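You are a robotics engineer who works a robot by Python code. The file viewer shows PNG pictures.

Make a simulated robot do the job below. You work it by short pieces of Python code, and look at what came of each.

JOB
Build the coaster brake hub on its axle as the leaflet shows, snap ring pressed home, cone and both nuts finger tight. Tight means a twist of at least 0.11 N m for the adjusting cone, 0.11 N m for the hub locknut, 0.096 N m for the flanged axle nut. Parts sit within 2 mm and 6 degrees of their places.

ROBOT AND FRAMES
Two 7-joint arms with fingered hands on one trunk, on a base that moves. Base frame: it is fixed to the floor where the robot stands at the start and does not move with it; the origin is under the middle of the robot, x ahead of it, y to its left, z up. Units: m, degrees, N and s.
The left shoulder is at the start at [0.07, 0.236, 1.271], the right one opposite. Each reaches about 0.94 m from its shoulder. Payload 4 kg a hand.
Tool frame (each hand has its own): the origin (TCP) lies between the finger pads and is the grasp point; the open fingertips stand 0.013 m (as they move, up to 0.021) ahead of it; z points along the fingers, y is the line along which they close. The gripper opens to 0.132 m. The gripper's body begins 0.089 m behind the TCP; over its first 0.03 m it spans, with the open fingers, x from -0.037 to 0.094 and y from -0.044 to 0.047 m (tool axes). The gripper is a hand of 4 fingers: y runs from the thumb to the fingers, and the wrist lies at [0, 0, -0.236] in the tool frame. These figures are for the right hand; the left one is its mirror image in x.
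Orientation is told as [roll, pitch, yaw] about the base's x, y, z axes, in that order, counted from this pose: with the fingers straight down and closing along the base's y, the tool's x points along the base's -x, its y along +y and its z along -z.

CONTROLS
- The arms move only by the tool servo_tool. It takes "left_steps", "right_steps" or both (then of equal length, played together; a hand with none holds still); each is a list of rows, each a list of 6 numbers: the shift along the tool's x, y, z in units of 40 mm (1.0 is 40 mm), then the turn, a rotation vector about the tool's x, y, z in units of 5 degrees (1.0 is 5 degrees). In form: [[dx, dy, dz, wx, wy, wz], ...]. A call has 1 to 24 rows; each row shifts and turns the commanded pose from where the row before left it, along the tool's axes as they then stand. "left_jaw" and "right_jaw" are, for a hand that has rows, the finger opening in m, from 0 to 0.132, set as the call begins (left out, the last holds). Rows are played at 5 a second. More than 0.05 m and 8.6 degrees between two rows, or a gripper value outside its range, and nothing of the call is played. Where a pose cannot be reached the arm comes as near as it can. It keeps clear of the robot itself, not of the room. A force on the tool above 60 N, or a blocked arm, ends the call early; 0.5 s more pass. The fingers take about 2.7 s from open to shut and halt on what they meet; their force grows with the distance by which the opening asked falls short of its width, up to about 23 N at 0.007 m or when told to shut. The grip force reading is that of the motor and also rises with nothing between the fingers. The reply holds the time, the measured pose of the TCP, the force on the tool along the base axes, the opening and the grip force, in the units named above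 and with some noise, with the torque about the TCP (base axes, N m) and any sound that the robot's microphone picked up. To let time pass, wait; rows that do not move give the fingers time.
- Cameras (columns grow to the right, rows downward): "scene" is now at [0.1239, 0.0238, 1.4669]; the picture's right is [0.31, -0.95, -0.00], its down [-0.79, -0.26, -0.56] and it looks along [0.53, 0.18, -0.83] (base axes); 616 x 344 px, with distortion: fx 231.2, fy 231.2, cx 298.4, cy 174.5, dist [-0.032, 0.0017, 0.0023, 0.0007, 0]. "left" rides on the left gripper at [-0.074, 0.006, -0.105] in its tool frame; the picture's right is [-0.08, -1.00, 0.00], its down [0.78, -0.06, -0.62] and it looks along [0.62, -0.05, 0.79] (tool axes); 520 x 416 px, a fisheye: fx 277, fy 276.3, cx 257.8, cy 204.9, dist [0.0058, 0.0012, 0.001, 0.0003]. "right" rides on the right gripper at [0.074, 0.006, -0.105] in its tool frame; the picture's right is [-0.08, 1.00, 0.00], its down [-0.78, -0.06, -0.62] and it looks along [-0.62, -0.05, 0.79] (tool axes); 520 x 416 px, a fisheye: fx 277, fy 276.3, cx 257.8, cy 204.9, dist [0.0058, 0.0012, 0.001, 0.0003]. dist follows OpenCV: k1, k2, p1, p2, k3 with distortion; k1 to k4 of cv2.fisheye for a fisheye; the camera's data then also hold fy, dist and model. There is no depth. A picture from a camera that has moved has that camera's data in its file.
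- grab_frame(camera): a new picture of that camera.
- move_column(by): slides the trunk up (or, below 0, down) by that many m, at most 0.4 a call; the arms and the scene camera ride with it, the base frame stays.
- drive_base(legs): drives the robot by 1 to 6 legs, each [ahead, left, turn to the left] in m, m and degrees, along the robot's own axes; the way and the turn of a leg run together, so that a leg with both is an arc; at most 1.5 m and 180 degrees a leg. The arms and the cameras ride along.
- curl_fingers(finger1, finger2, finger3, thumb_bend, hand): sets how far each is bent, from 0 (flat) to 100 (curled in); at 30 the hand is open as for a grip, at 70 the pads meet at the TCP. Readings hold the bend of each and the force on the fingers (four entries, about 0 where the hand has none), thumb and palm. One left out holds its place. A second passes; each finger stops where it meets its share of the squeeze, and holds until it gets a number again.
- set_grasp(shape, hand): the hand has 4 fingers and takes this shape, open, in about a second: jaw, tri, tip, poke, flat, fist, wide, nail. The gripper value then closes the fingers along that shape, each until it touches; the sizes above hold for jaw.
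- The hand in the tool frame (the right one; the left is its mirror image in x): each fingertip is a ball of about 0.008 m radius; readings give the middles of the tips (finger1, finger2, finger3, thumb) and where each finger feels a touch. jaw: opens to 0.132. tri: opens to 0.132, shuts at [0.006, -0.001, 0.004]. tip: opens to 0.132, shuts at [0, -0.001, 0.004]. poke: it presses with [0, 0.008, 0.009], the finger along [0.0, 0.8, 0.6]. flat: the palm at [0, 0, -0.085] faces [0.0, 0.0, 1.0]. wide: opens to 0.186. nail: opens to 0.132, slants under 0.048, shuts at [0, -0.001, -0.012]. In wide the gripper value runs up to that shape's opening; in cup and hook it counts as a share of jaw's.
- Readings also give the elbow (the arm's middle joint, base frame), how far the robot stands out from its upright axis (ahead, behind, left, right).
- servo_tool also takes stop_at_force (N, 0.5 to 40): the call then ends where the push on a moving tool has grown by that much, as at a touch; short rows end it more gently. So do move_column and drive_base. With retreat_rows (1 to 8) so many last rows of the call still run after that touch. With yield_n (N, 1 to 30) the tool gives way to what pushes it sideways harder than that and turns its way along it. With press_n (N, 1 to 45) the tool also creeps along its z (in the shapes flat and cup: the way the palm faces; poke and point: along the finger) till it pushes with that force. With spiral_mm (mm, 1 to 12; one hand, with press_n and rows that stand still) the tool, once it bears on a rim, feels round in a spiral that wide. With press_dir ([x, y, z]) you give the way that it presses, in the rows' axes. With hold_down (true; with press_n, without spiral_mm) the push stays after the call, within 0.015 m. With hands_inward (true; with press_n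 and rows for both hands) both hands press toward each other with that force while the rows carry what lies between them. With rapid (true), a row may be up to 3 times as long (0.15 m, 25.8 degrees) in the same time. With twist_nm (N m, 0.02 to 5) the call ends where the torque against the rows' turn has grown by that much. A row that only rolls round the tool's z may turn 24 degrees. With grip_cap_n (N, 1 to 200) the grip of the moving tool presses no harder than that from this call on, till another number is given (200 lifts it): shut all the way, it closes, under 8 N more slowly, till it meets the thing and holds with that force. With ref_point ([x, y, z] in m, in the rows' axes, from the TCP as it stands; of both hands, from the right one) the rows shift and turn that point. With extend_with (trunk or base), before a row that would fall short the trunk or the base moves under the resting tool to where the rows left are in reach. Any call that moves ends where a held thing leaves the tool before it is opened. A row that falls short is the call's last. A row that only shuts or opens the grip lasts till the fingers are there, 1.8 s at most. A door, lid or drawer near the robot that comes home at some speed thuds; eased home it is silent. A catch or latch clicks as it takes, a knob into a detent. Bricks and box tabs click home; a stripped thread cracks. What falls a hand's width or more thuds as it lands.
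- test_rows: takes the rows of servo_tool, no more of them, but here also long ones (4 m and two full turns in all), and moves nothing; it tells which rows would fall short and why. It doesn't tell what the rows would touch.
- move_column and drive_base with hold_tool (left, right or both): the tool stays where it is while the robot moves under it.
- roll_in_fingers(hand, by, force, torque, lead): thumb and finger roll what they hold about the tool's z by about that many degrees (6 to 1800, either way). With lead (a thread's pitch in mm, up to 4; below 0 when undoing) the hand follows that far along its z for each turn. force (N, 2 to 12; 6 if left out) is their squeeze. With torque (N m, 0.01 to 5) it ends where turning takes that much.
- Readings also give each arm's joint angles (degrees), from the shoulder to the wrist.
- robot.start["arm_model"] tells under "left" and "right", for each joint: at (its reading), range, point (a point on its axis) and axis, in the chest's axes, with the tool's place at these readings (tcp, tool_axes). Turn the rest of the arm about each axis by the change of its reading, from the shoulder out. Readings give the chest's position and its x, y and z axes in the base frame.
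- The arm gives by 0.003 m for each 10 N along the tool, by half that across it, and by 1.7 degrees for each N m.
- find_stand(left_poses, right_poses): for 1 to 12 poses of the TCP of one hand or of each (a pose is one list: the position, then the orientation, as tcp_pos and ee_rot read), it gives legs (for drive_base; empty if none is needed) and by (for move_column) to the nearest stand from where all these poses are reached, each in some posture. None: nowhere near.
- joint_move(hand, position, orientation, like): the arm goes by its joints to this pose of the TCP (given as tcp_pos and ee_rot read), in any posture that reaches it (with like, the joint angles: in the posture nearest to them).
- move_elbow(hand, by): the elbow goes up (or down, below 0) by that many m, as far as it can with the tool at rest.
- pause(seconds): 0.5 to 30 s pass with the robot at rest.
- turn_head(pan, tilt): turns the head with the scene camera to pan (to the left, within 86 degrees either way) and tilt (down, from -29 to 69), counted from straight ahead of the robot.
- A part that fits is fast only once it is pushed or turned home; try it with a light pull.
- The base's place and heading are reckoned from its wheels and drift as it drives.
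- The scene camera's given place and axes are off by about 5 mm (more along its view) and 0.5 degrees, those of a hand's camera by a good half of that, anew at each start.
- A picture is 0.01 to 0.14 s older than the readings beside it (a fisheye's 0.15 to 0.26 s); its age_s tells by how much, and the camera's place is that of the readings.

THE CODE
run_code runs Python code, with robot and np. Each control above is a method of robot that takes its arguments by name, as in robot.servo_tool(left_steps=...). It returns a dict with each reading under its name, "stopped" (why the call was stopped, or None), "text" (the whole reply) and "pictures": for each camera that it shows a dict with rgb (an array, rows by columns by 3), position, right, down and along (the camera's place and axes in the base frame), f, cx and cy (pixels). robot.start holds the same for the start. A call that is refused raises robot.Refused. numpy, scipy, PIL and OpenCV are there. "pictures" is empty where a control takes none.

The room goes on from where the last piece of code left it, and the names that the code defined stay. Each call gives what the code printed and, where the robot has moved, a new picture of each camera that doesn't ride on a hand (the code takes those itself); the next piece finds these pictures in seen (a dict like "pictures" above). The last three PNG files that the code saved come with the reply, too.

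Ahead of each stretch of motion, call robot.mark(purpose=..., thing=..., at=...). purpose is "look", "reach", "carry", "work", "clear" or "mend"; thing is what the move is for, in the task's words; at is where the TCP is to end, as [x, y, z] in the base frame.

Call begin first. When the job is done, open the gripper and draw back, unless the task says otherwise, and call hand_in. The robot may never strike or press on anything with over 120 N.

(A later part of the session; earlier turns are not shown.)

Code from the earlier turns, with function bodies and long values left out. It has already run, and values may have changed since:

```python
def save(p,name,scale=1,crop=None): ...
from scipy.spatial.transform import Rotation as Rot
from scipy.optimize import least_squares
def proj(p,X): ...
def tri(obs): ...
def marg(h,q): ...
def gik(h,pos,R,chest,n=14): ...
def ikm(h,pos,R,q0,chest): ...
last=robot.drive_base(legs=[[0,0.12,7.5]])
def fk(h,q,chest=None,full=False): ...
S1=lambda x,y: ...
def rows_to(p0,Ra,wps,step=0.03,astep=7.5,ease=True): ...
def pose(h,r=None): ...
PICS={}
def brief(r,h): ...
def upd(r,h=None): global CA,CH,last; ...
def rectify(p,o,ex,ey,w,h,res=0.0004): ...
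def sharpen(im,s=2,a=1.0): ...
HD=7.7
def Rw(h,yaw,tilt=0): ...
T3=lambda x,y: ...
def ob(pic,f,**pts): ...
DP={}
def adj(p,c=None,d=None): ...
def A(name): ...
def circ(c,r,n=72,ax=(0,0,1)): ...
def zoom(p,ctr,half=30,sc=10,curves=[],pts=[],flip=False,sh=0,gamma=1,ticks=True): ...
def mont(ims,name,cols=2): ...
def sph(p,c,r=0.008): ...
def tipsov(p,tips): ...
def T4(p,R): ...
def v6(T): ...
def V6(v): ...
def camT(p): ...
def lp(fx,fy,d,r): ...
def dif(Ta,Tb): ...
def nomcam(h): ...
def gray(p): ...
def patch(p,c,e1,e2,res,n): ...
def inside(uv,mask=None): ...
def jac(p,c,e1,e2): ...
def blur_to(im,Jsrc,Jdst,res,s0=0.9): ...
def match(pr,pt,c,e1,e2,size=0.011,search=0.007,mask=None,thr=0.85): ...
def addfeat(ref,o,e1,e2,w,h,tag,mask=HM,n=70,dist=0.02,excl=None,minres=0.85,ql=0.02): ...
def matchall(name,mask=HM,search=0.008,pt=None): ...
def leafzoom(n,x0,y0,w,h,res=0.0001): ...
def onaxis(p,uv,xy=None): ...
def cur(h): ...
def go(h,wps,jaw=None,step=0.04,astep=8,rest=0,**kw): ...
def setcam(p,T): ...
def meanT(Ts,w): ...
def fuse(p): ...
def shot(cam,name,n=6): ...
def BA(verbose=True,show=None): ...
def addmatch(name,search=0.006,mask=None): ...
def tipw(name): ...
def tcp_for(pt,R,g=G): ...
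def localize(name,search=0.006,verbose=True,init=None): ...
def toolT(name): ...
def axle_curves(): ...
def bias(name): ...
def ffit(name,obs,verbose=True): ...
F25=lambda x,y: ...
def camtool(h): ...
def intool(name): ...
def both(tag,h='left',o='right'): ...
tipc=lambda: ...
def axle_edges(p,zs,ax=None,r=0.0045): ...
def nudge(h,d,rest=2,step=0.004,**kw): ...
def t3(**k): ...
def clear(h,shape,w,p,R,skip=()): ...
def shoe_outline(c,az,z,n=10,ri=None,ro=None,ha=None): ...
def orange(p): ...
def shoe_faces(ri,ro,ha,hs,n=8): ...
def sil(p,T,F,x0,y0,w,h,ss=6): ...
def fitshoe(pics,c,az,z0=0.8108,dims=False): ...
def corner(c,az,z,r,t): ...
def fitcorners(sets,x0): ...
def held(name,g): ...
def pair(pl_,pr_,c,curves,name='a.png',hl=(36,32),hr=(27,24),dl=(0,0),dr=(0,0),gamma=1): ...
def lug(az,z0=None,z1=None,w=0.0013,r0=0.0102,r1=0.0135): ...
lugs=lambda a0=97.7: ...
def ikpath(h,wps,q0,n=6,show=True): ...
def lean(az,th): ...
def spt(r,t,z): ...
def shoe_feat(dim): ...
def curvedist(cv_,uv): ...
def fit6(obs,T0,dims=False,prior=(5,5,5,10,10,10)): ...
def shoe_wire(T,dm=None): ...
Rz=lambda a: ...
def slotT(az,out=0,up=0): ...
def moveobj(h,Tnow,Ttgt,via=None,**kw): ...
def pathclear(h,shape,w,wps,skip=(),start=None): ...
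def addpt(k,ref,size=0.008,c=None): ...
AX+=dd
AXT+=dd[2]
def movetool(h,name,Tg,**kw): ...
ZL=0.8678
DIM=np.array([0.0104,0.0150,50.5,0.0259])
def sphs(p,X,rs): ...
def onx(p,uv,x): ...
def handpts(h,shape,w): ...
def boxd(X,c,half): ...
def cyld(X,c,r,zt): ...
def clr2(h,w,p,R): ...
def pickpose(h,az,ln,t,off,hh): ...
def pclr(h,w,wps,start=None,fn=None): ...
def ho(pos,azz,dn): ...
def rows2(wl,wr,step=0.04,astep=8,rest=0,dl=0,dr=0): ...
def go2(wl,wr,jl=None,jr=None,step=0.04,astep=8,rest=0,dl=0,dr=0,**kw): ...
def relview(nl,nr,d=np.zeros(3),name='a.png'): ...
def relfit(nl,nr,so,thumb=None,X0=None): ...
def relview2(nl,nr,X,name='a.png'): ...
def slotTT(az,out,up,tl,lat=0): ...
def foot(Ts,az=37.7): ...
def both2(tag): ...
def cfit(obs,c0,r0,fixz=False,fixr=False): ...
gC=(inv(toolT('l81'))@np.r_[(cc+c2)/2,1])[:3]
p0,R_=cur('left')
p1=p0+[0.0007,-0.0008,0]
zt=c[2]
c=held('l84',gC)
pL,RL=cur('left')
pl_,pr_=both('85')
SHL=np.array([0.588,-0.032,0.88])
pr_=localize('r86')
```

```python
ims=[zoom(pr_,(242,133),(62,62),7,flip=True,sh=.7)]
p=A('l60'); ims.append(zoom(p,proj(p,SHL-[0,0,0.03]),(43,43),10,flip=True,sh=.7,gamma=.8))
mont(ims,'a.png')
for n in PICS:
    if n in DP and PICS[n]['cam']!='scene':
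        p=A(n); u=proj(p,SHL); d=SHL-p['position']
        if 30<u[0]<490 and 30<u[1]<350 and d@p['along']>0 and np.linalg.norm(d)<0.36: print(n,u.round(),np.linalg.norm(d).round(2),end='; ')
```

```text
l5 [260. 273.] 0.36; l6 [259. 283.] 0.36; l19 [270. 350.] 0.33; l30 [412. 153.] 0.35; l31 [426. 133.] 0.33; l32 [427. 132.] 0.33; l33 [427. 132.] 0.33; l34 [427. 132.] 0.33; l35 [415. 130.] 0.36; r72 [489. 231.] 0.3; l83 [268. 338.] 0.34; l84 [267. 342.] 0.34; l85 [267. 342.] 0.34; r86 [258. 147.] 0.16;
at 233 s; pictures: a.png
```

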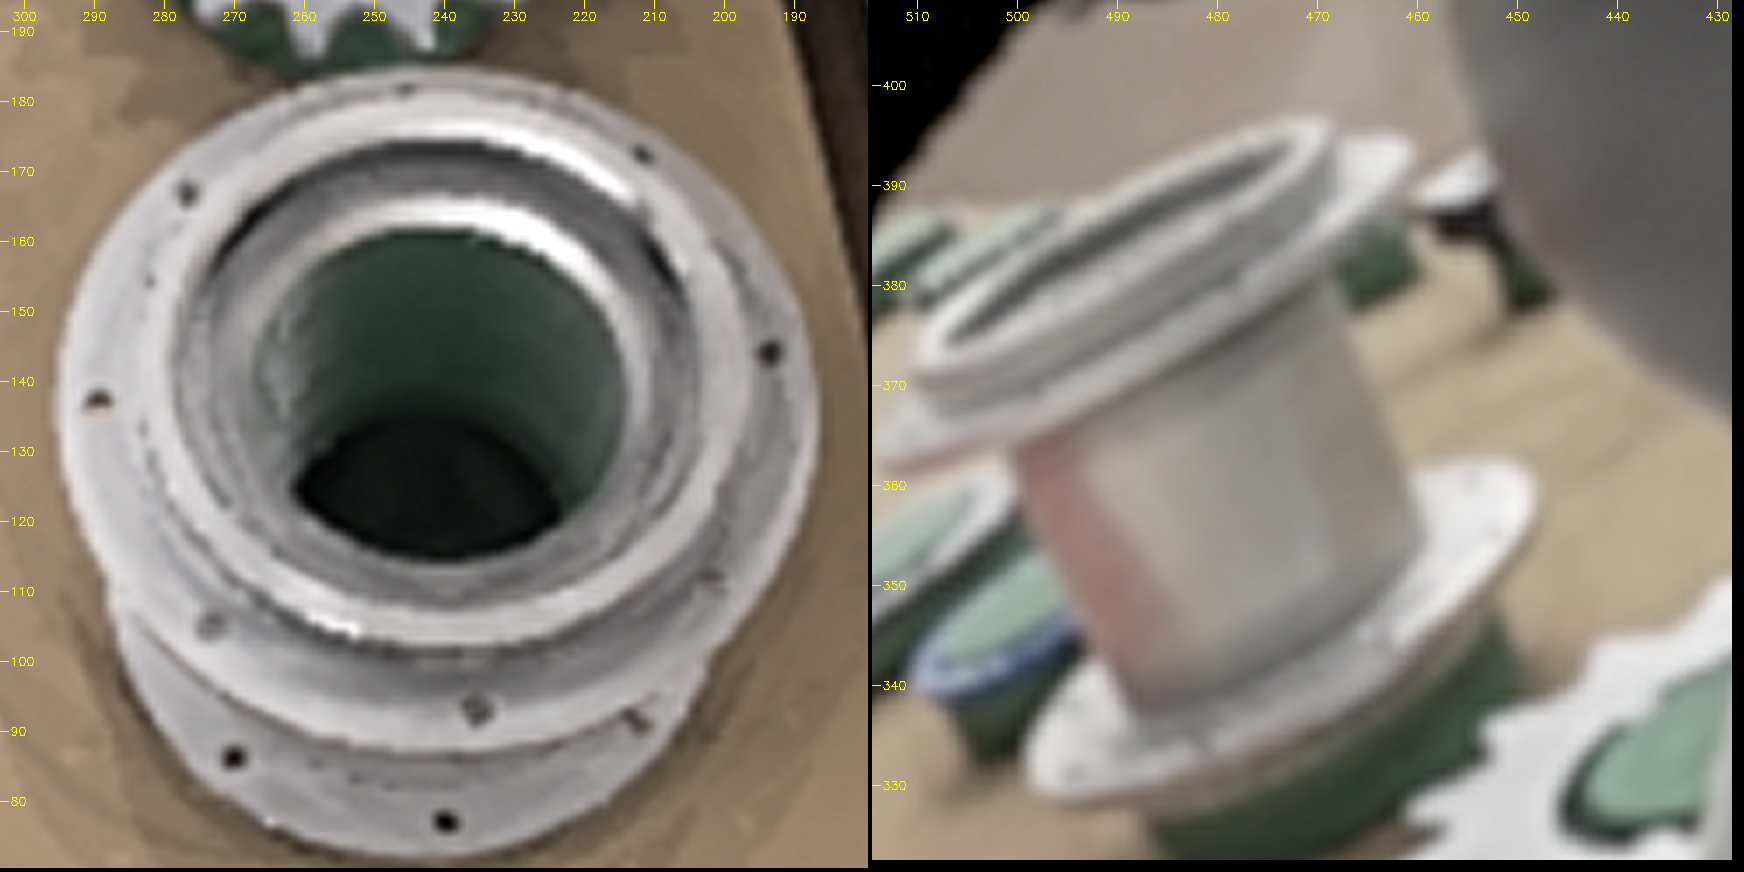

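```python
p60=A('l60')
cr,rr=cfit([(pr_,[(283.3,143),(196.3,146),(240,180.7),(238,102.3)]),(p60,[(510.2,372.3),(468.3,395.5),(487,390.5),(500,382.5),(476,395.5)])],[0.5975,-0.034,0.88],0.025); print('rim',cr,rr)
cf,rf=cfit([(pr_,[(295.5,137),(186.3,138),(240,184.7),(237,87.3)]),(p60,[(514,362.5),(460.5,393.3),(485,369.5),(470,380.5)])],cr-[0,0,0.006],0.032); print('flange',cf,rf)
cl,rl=cfit([(pr_,[(242,72),(286,103),(203,98),(270,78.5),(215,81)]),(p60,[(499,332),(448,359),(472,338.5),(495,329),(455,348.5)])],cr-[0,0,0.05],0.032); print('low flange',cl,rl)
def rz(p,us,c):
    def f(x): cv_=circ(np.r_[c[:2],x[0]*1e-3],x[1]*1e-3,360); return [curvedist(proj(p,cv_),np.array(u,float)) for u in us]
    s=least_squares(f,[c[2]*1e3,18]); return s.x.round(1),s.fun.round(1)
print('rim inner',rz(pr_,[(279.5,143),(203,146),(240,174.5),(239,107.7)],cr))
print('bore',rz(pr_,[(267.5,141),(213.7,141),(241,162),(240,114)],cr))
print('ledge',rz(pr_,[(270,148),(210.7,141),(241,166)],cr))
print('bore bottom',rz(pr_,[(261,124),(243,135),(224,122),(255,131.5),(230,130.5)],cr-[0,0,0.05]))
cvs=[circ(cr,rr),circ(cf,rf),circ(cl,rl)]
mont([zoom(pr_,(242,133),(62,62),7,cvs,flip=True,sh=.7),zoom(p60,(478,360),(43,43),10,cvs+[circ(np.r_[cr[:2],0.85],0.0195),circ(np.r_[cr[:2],0.822],0.024)],flip=True,sh=.7,gamma=.8)],'a.png')
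```

```text
cfit [ 1.12  0.6   0.16 -0.22] rms 0.34 sd [0.15 0.19 0.22 0.12]
rim [ 0.5986 -0.0334  0.8802] 0.024775189490853396
cfit [-0.07  1.74 -3.38  0.75] rms 0.59 sd [0.17 0.21 0.23 0.14]
flange [ 0.5985 -0.0317  0.8708] 0.032745348377263075
cfit [-0.19 -0.27  0.44 -0.01] rms 0.63 sd [0.16 0.3  0.33 0.22]
low flange [ 0.5984 -0.0337  0.8306] 0.031988700479532575
rim inner (array([878.5,  21.7]), array([ 1.7, -0.5, -0.5, -0.8]))
bore (array([873. ,  15.8]), array([ 0.4,  0. , -0.3, -0.2]))
ledge (array([874. ,  17.9]), array([ 0.8, -0.8,  0. ]))
bore bottom (array([836. ,  13.8]), array([-0.3, -0.1,  0.3, -0. ,  0.1]))
at 233 s; pictures: a.png
```

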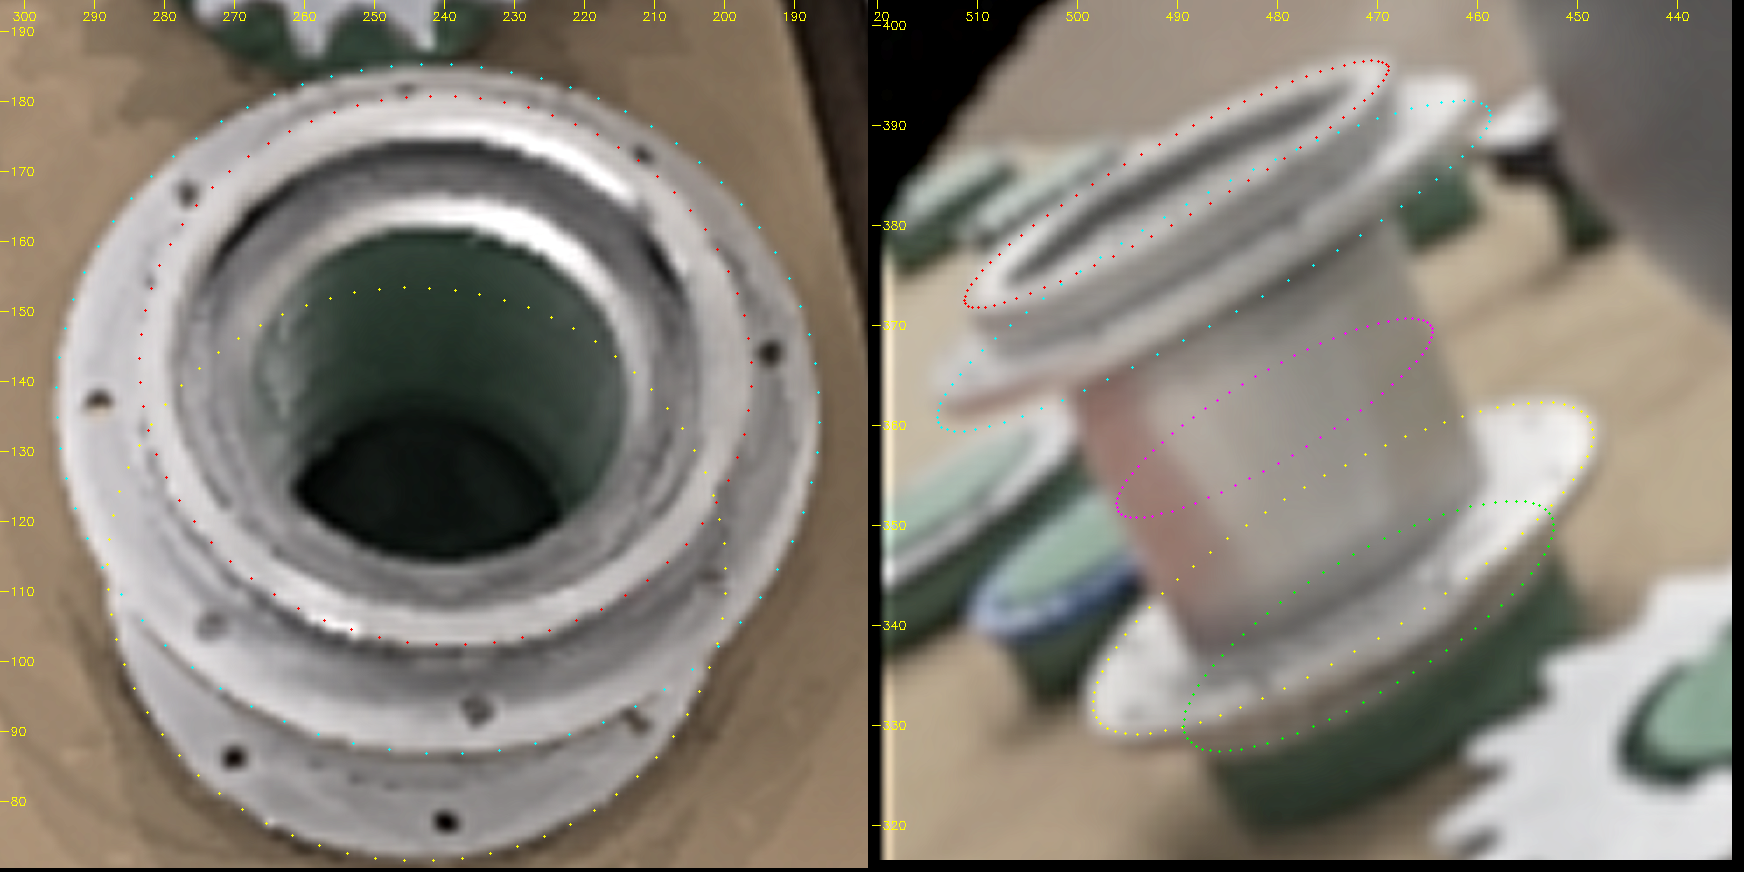

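```python
Rq=Rw('left',156-90-HD,27); Tg=T4(tcp_for(np.r_[AX[:2],0.880],Rq,np.array([0,-0.0012,0.004])),Rq)
Tn=toolT('l85'); C=T4(*cur('left')); db=Tn[:3,3]-C[:3,3]; print(db,Tg[:3,3])
p0,R_=cur('left'); p1=Tg[:3,3]-db
Rm_=Rot.from_rotvec(0.8*Rot.from_matrix(Rq@R_.T).as_rotvec()).as_matrix()@R_
wp=[(p1+[0,0,0.014],Rm_,0.004),(p1,Rq,0.004)]
for s in (0,1): print('axle tip in tool',wp[s][1].T@(np.r_[AX[:2],AXT]-wp[s][0]-db))
print(pathclear('left','tip',0.056,wp)); ikpath('left',[(p0,R_)]+[w[:2] for w in wp],last['left_joint angles'])
robot.mark(purpose='work',thing='brake shoes',at=list(map(float,Tg[:3,3])))
go('left',wp,jaw=0.054,astep=6,rest=2)
shot('left','l87'); shot('right','r87'); pl_=localize('l87'); pr_=localize('r87',init=DP['r86'])
print(dif(toolT('l87'),Tg).round(1))
cv=[shoe_wire(slotT(37.7)),shoe_wire(slotT(157.7)),shoe_wire(slotT(277.7))]
pair(pl_,pr_,np.r_[AX[:2],0.882],[circ(np.r_[AX[:2],ZL+DIM[3]],0.015,60),circ(np.r_[AX[:2],ZL],0.015,60)],hl=(73,55),hr=(40,30),gamma=.8)
```

```text
[ 0.0024  0.     -0.001 ] [0.5219 0.1951 0.8836]
axle tip in tool [ 0.0284  0.0006 -0.0662]
axle tip in tool [ 0.0406 -0.0012 -0.0758]
[(0.007, 'stack'), (0.007, 'stack')]
   [0.519 0.195 0.899] [  96.   18. -115.   84.  -53.   25.  -44.] 0.0 26 [0.36 0.49 1.3 ]
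   [0.519 0.195 0.885] [  92.   18. -115.   79.  -52.   29.  -55.] 0.0 26 [0.36 0.49 1.28]
t=235.8 left pos=[0.522, 0.196, 0.8843] rot=[0.1, 27.0, 66.3] F=[0.0, 0.1, -0.3] M=[0.01, -0.03, -0.02] open=0.053 grip=0.1 ff=[0.1, 0.0, 0.0, 0.0, 0.0, 0.0] || left joints allow a turn about the tool's z of: [140.0, -240.0]
   read-cmd [ 2.6  1.  -0.3  0.   0.1  0.3]
l87 9 [ 1.36  0.39 -0.7   0.07  0.02  0.11] +- [0.12 0.14 0.16 0.08 0.08 0.04] med 0.15
r87 17 [-0.7   0.37 -1.16 -0.12  0.09  0.11] +- [0.29 0.19 0.32 0.07 0.06 0.06] med 0.08
[-0.1  0.7  0.1  0.1  0.1  0.2]
at 236 s; pictures: scene, a.png
```

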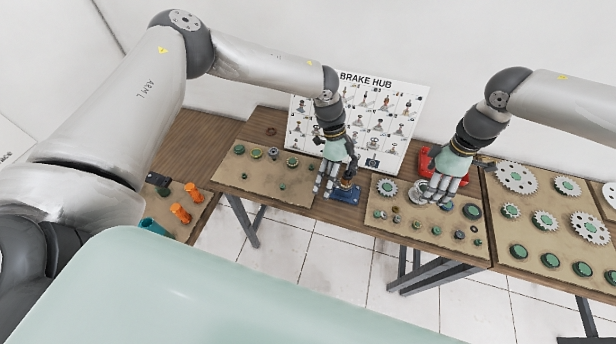

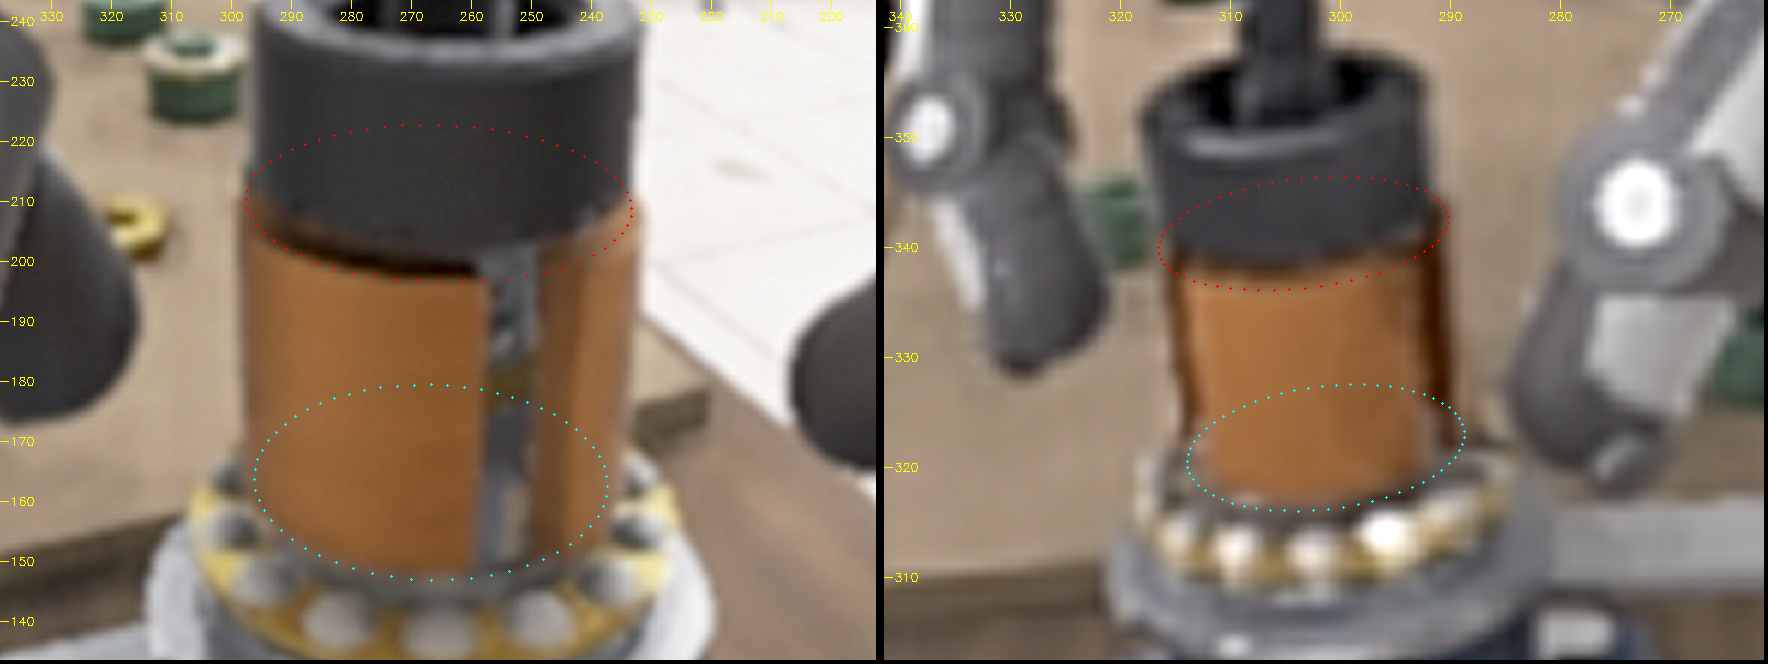

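```python
go('left',[],rest=6,jaw=0,grip_cap_n=2.5); print(last['left_fingertips'],last.get('left_touch'),last.get('left_mean force'))
shot('left','l88'); pl_=localize('l88')
cvs=[circ(np.r_[AX[:2],ZL+DIM[3]],0.015,60),circ(np.r_[AX[:2],ZL],0.015,60)]
mont([zoom(x,proj(x,np.r_[AX[:2],0.882]),(48,48),9,cvs,flip=True,sh=.7,gamma=.8) for x in (A('l87'),pl_)],'a.png')
```

```text
t=242.0 left pos=[0.5225, 0.196, 0.8844] rot=[0.0, 26.9, 66.5] F=[0.4, -0.1, 0.6] M=[0.0, -0.01, -0.01] open=0.026 grip=1.9 ff=[0.1, 1.9, 0.0, 0.1, 3.0, 0.0] || left joints allow a turn about the tool's z of: [140.0, -240.0]
   read-cmd [ 3.1  1.  -0.2  0.1 -0.   0.5]
[[-0.0237, 0.094, -0.0052], [-0.0002, 0.0204, 0.0046], [0.0231, 0.0929, -0.0048], [-0.0004, -0.0245, 0.0041]] [None, [0.0006, 0.0131, 0.0053], None, [-0.0003, -0.0163, 0.0038]] [1.2, -0.27, 0.08]
l88 9 [ 1.31  0.31 -0.72  0.02 -0.04  0.03] +- [0.12 0.14 0.17 0.08 0.08 0.05] med 0.17
at 245 s; pictures: scene, a.png
```

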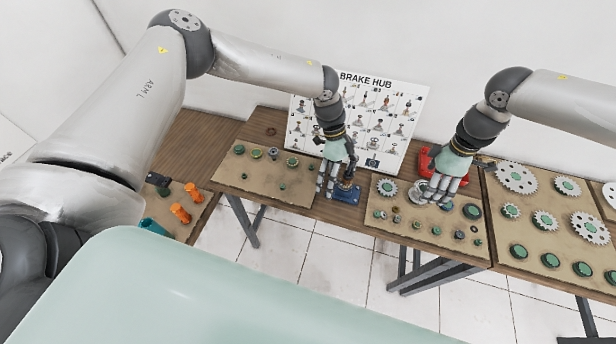

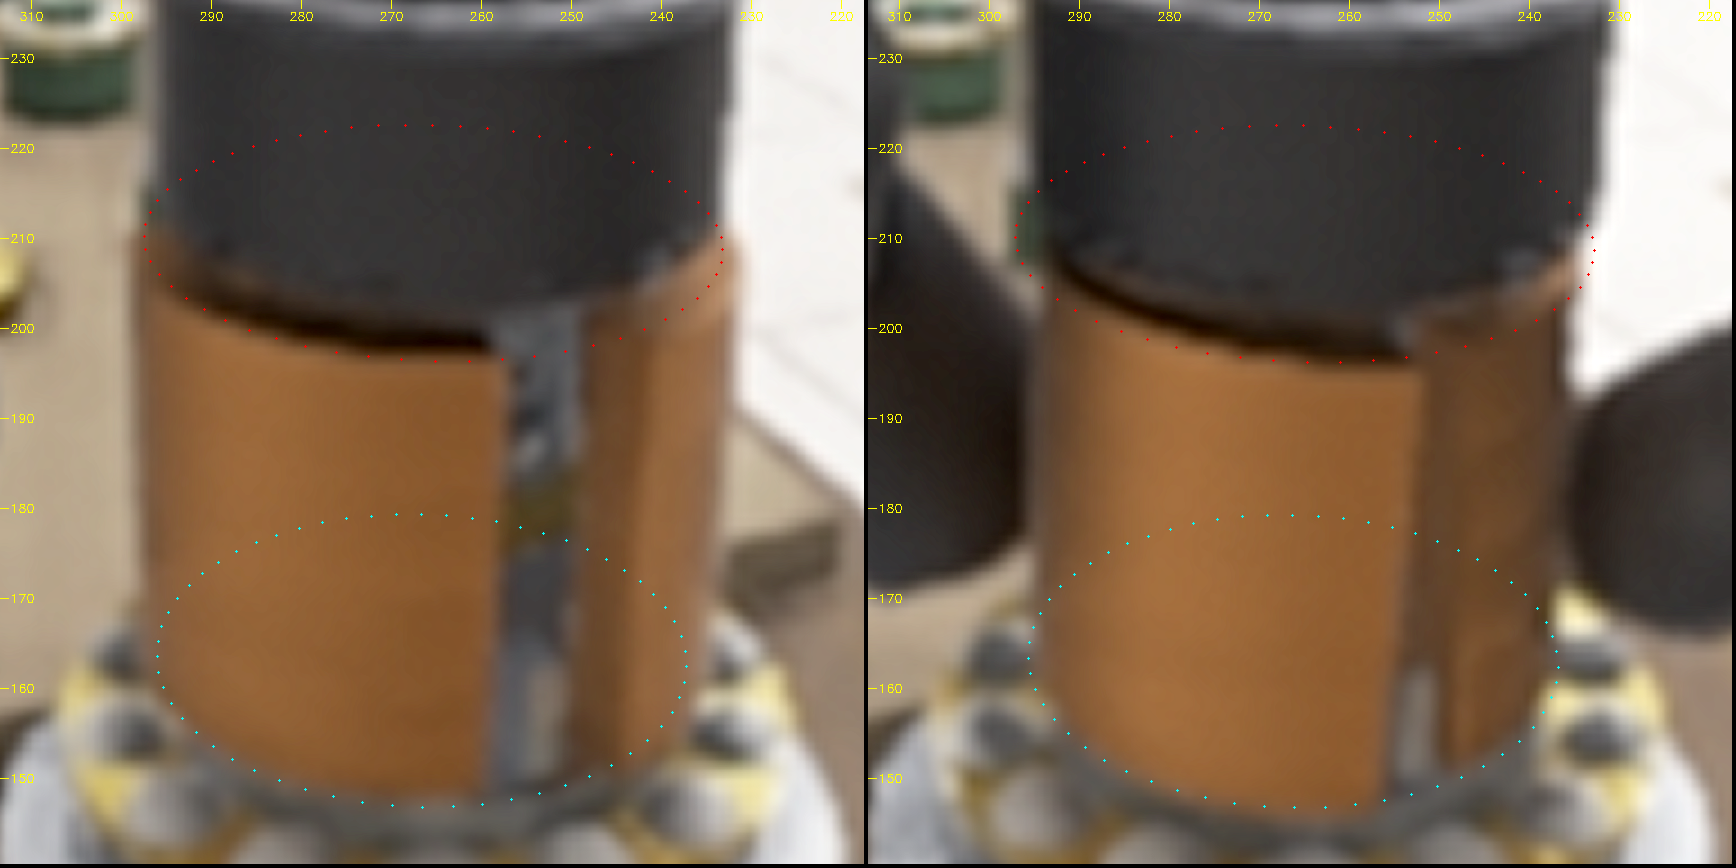

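```python
robot.mark(purpose='clear',thing='brake shoes',at=list(map(float,cur('left')[0])))
go('left',[],rest=3,jaw=0.05,grip_cap_n=6)
shot('left','l89'); pl_=localize('l89'); shot('right','r89'); pr_=localize('r89',init=DP['r87'])
cv=[shoe_wire(slotT(37.7)),shoe_wire(slotT(157.7)),shoe_wire(slotT(277.7))]
mont([zoom(pl_,proj(pl_,np.r_[AX[:2],0.882]),(44,44),10,cv[:2],flip=True,sh=.7,gamma=.8),zoom(pr_,proj(pr_,np.r_[AX[:2],0.885]),(22,22),20,cvs,flip=True,sh=.7,gamma=.8)],'a.png')
mont([zoom(x,proj(x,np.r_[AX[:2],0.882]),(48,48),9,flip=True,sh=.7,gamma=.8) for x in (A('l87'),pl_)],'b.png')
```

```text
t=247.3 left pos=[0.5222, 0.1961, 0.8844] rot=[0.0, 26.9, 66.5] F=[0.5, -0.5, -0.2] M=[0.01, -0.01, -0.02] open=0.0494 grip=0.2 ff=[0.0, 0.1, 0.0, 0.1, 0.1, 0.0] || left joints allow a turn about the tool's z of: [140.0, -240.0] | heard: thud
   read-cmd [ 2.8  1.1 -0.2  0.1 -0.   0.5]
l89 9 [ 1.19  0.39 -0.62  0.02 -0.01  0.03] +- [0.11 0.14 0.16 0.08 0.08 0.04] med 0.16
r89 17 [-1.01  0.58 -0.99 -0.1   0.09  0.13] +- [0.29 0.19 0.32 0.07 0.06 0.06] med 0.11
at 248 s; pictures: scene, a.png, b.png
```

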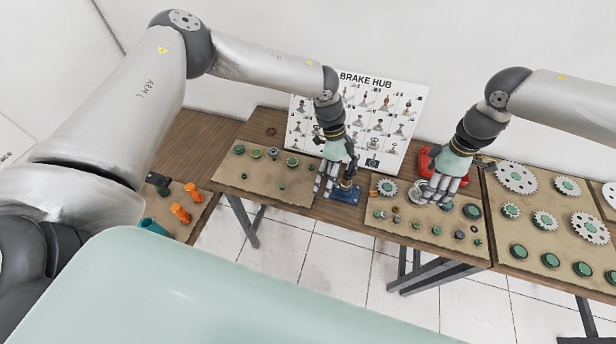

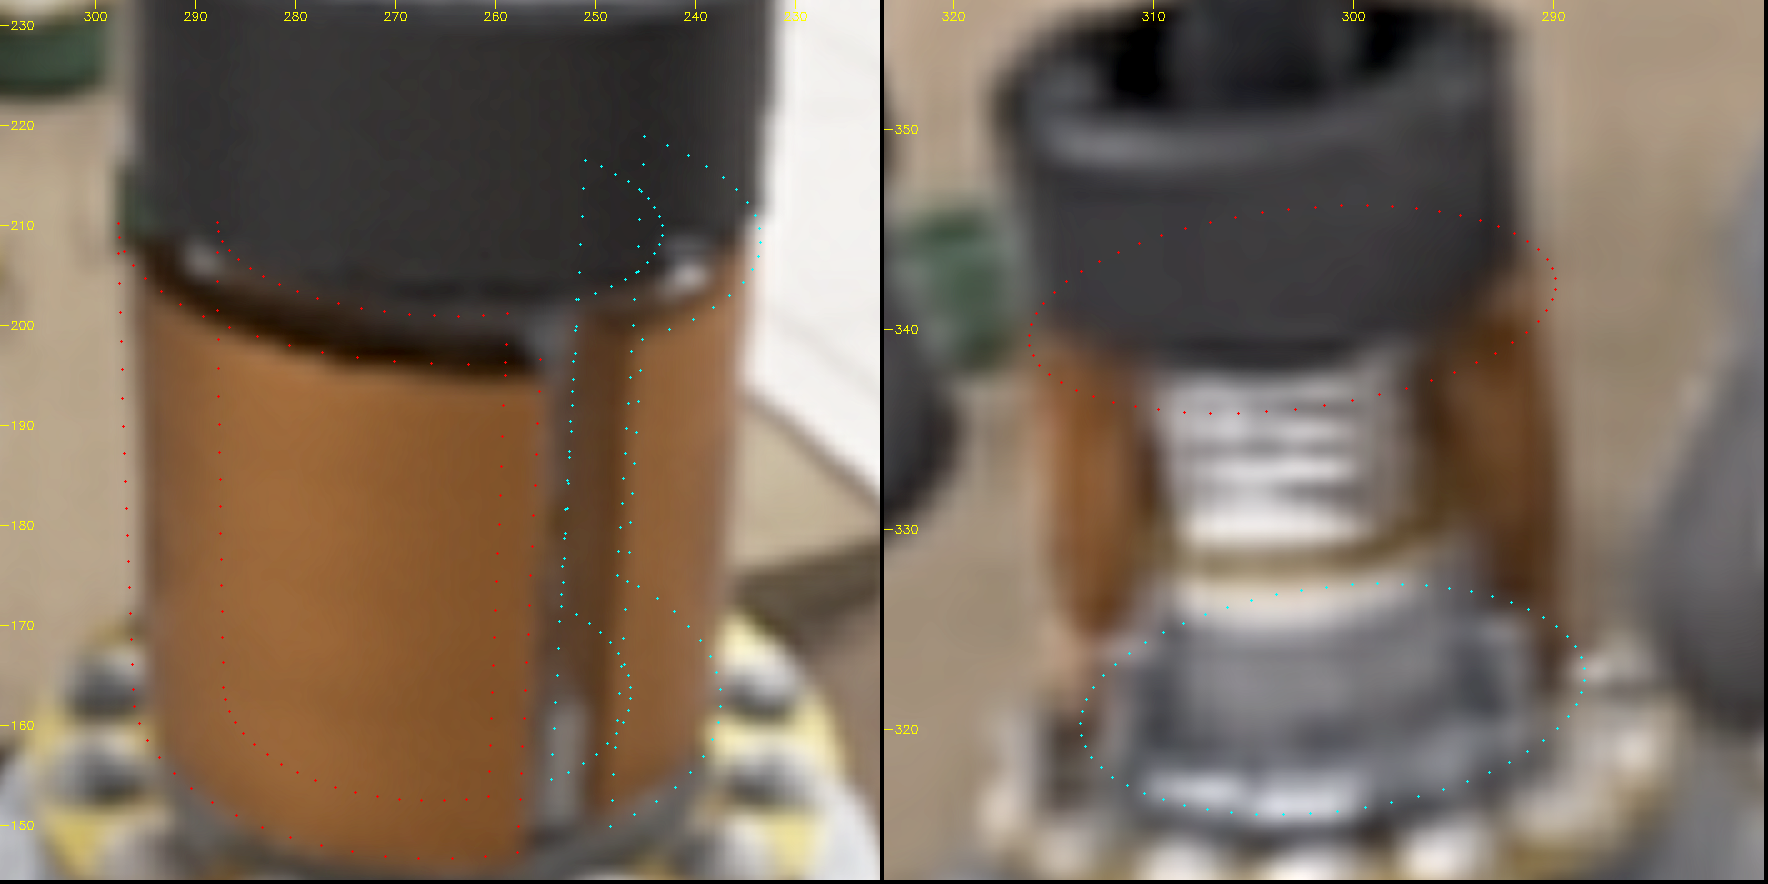

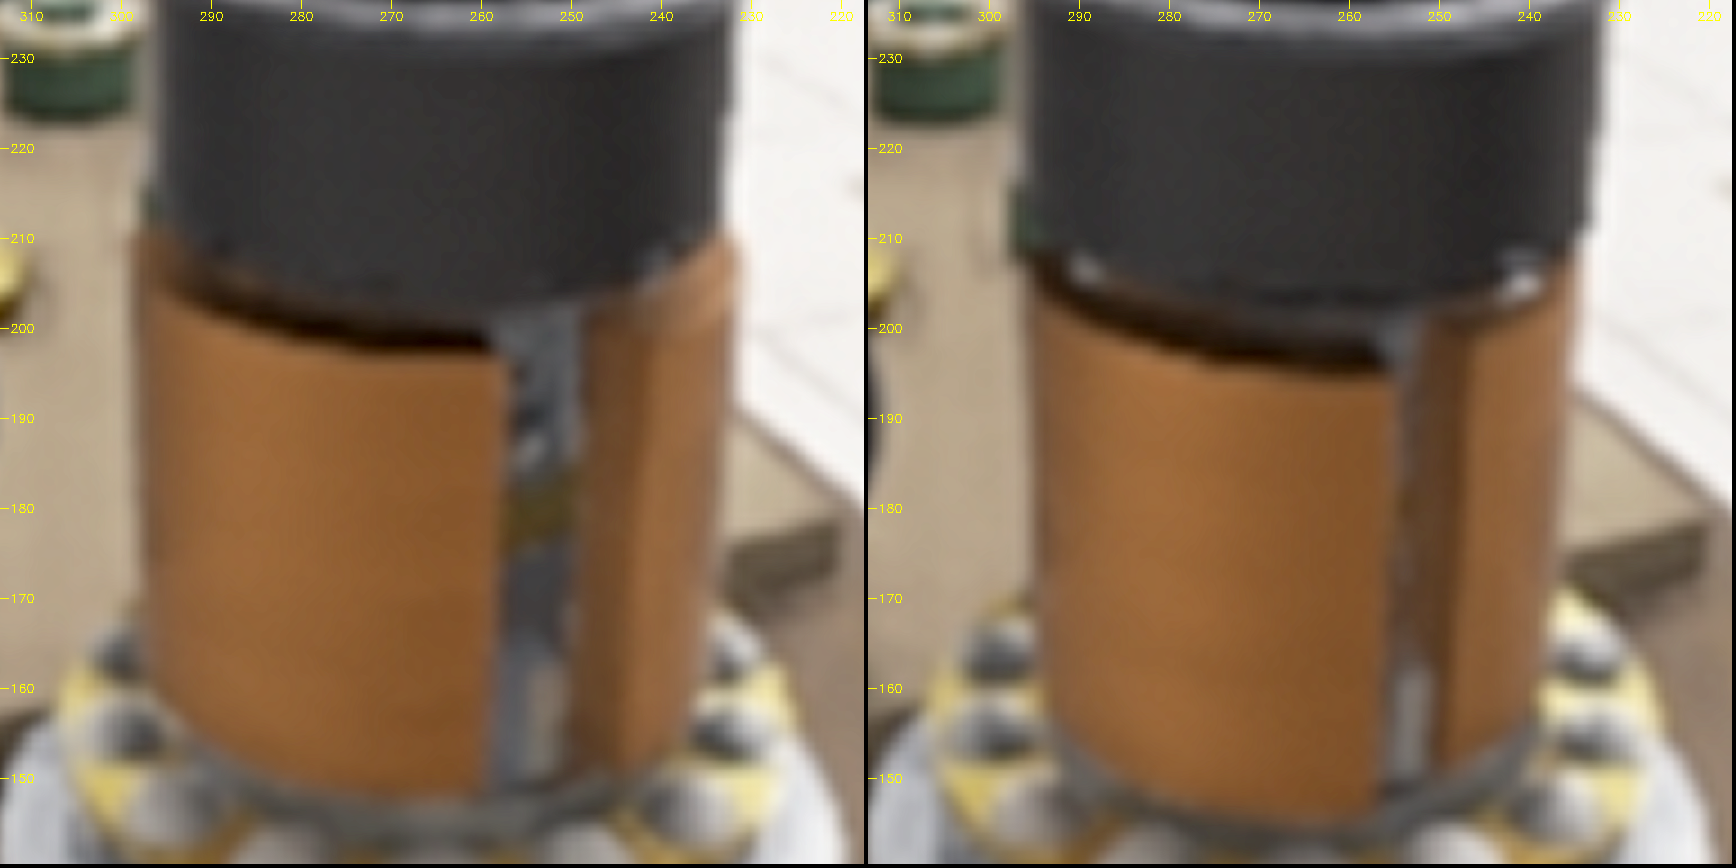

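```python
ps=shot('scene','s89')
save(pr_['rgb'][::-1,::-1],'a.png',2.5); save(pl_['rgb'][::-1,::-1],'b.png',2.5); save(ps['rgb'],'c.png',3)
```

```text
at 248 s; pictures: a.png, b.png, c.png
```

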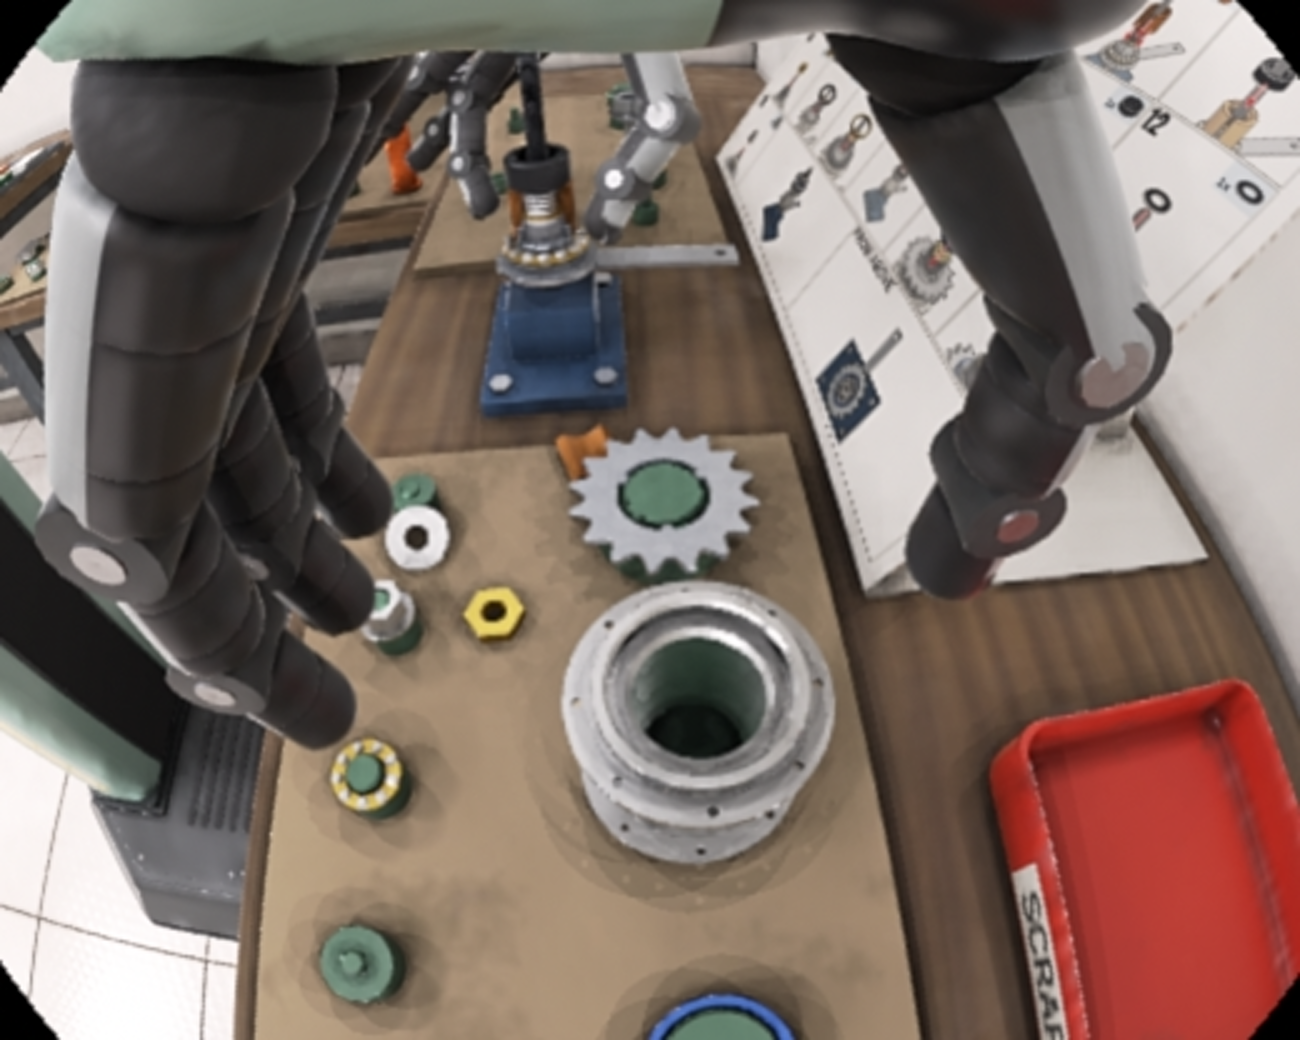

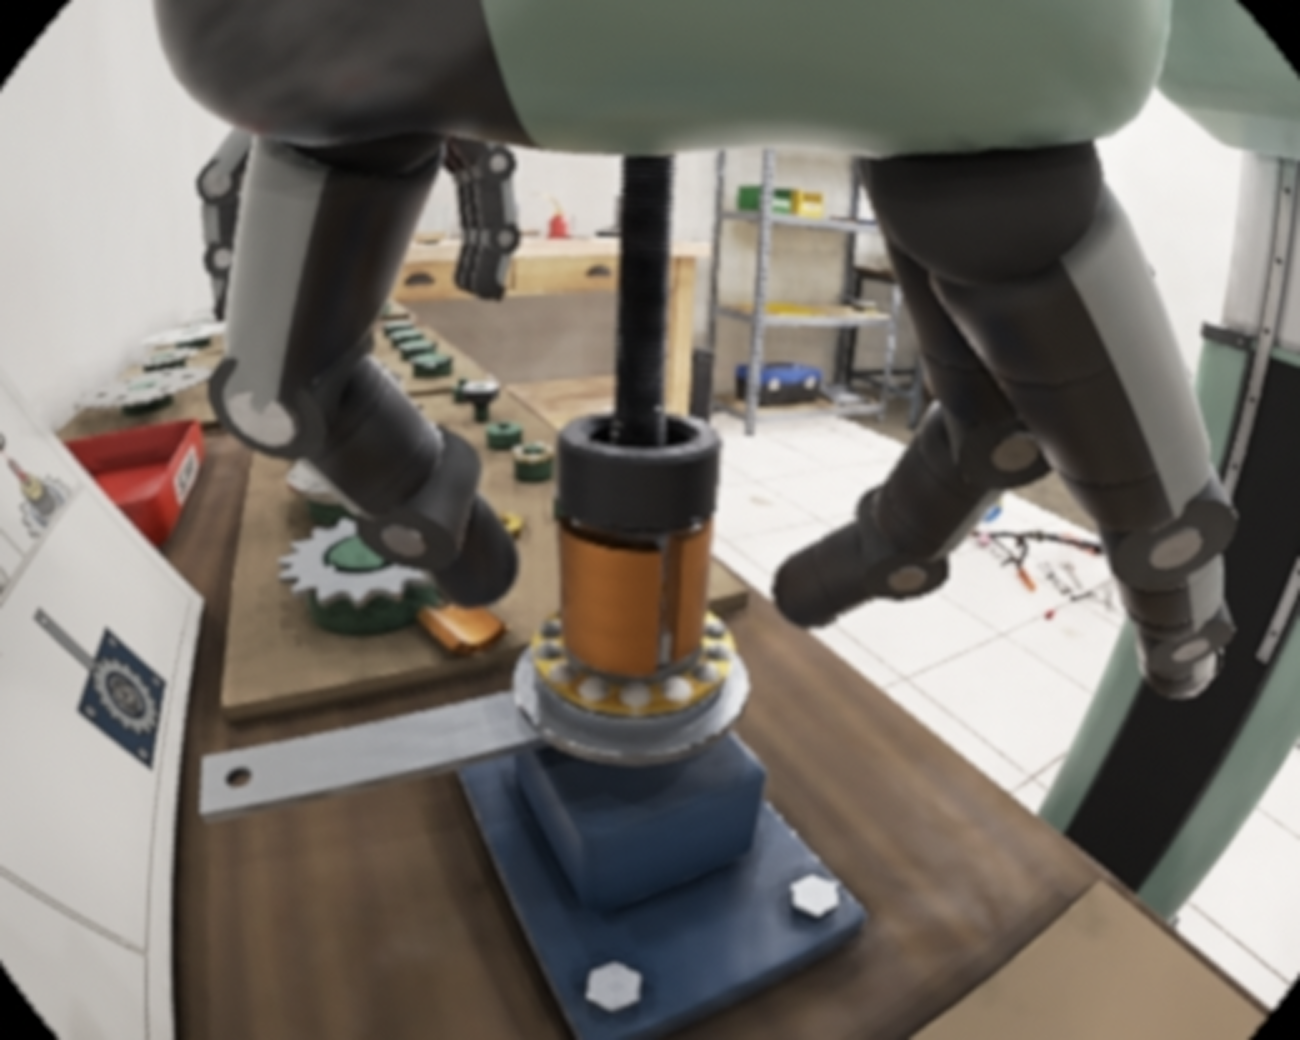

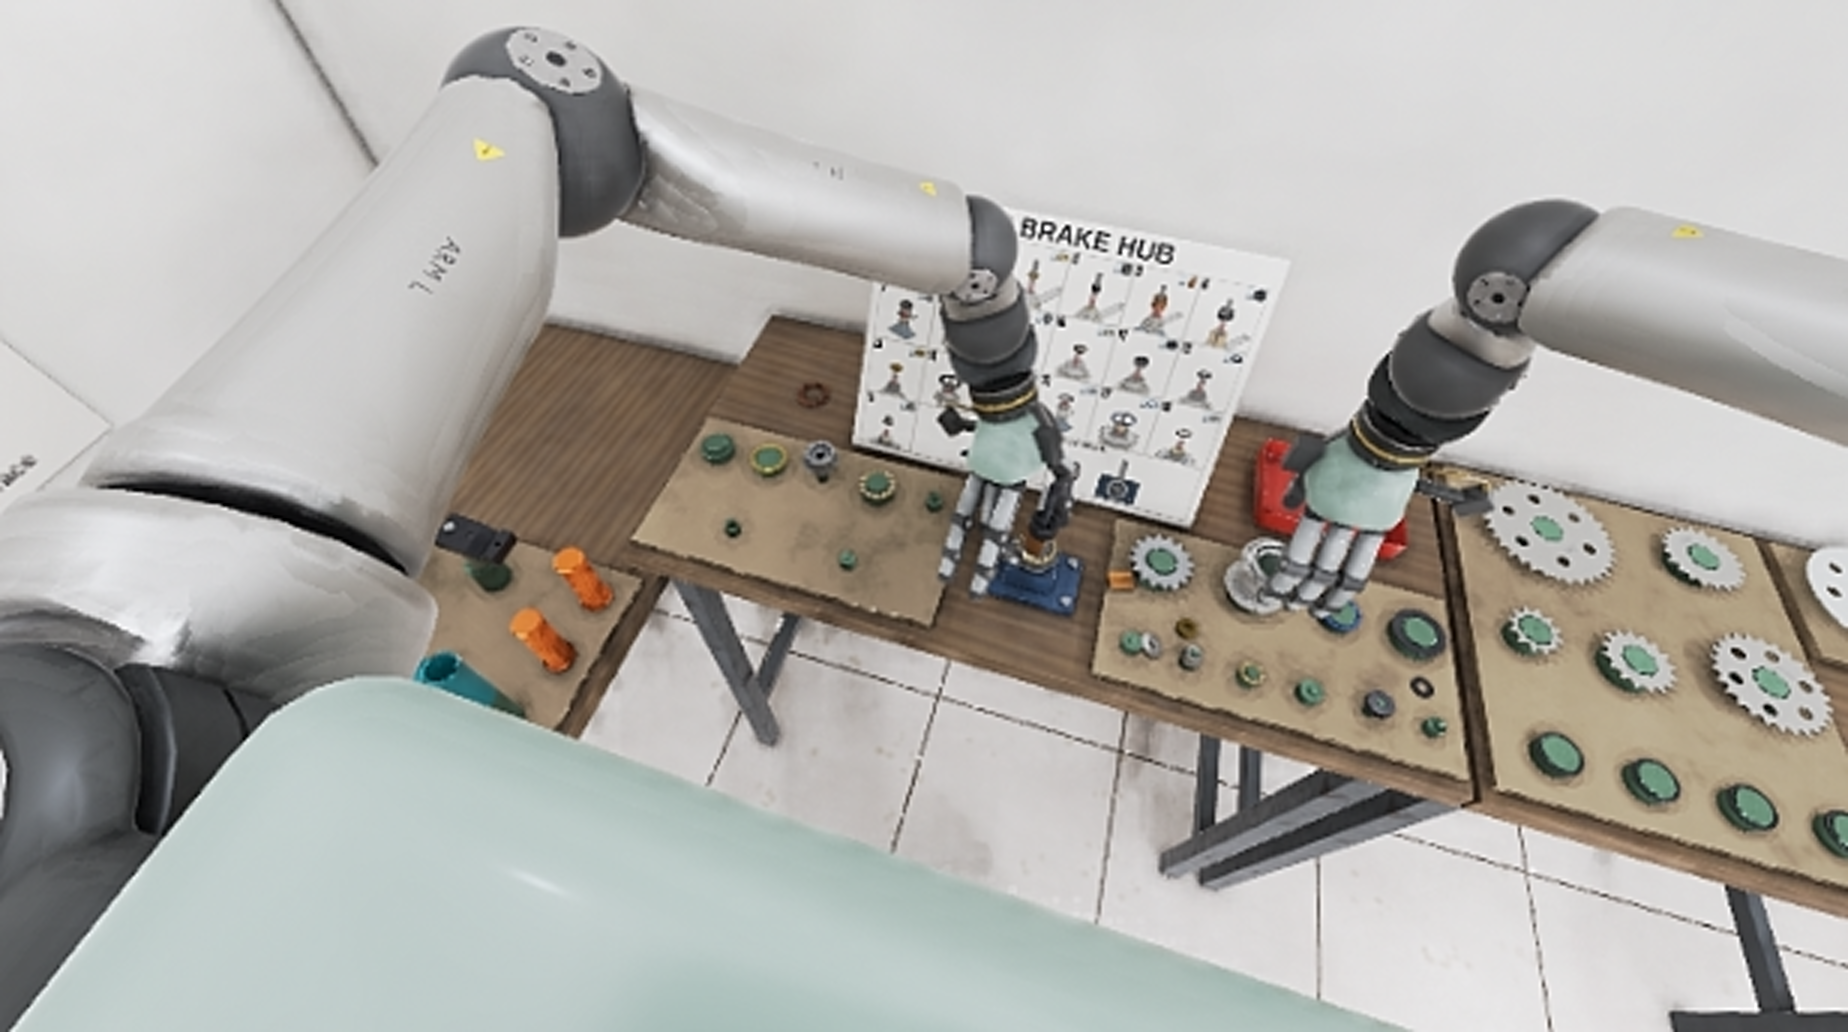

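```python
c,e=tri([(pr_,(287,235)),(pl_,(335.5,165))]); print(c,e)
mont([zoom(pr_,(275,222),(44,36),10,flip=True,sh=.7,gamma=.8),zoom(pl_,(358,175),(54,44),8,flip=True,sh=.7,gamma=.8)],'a.png')
mont([zoom(pr_,proj(pr_,c),(20,20),22,flip=True,sh=.7,gamma=.8),zoom(pl_,proj(pl_,c),(22,20),20,flip=True,sh=.7,gamma=.8)],'b.png')
```

```text
[0.551  0.1002 0.8147] [2.3, 2.8]
at 248 s; pictures: a.png, b.png
```

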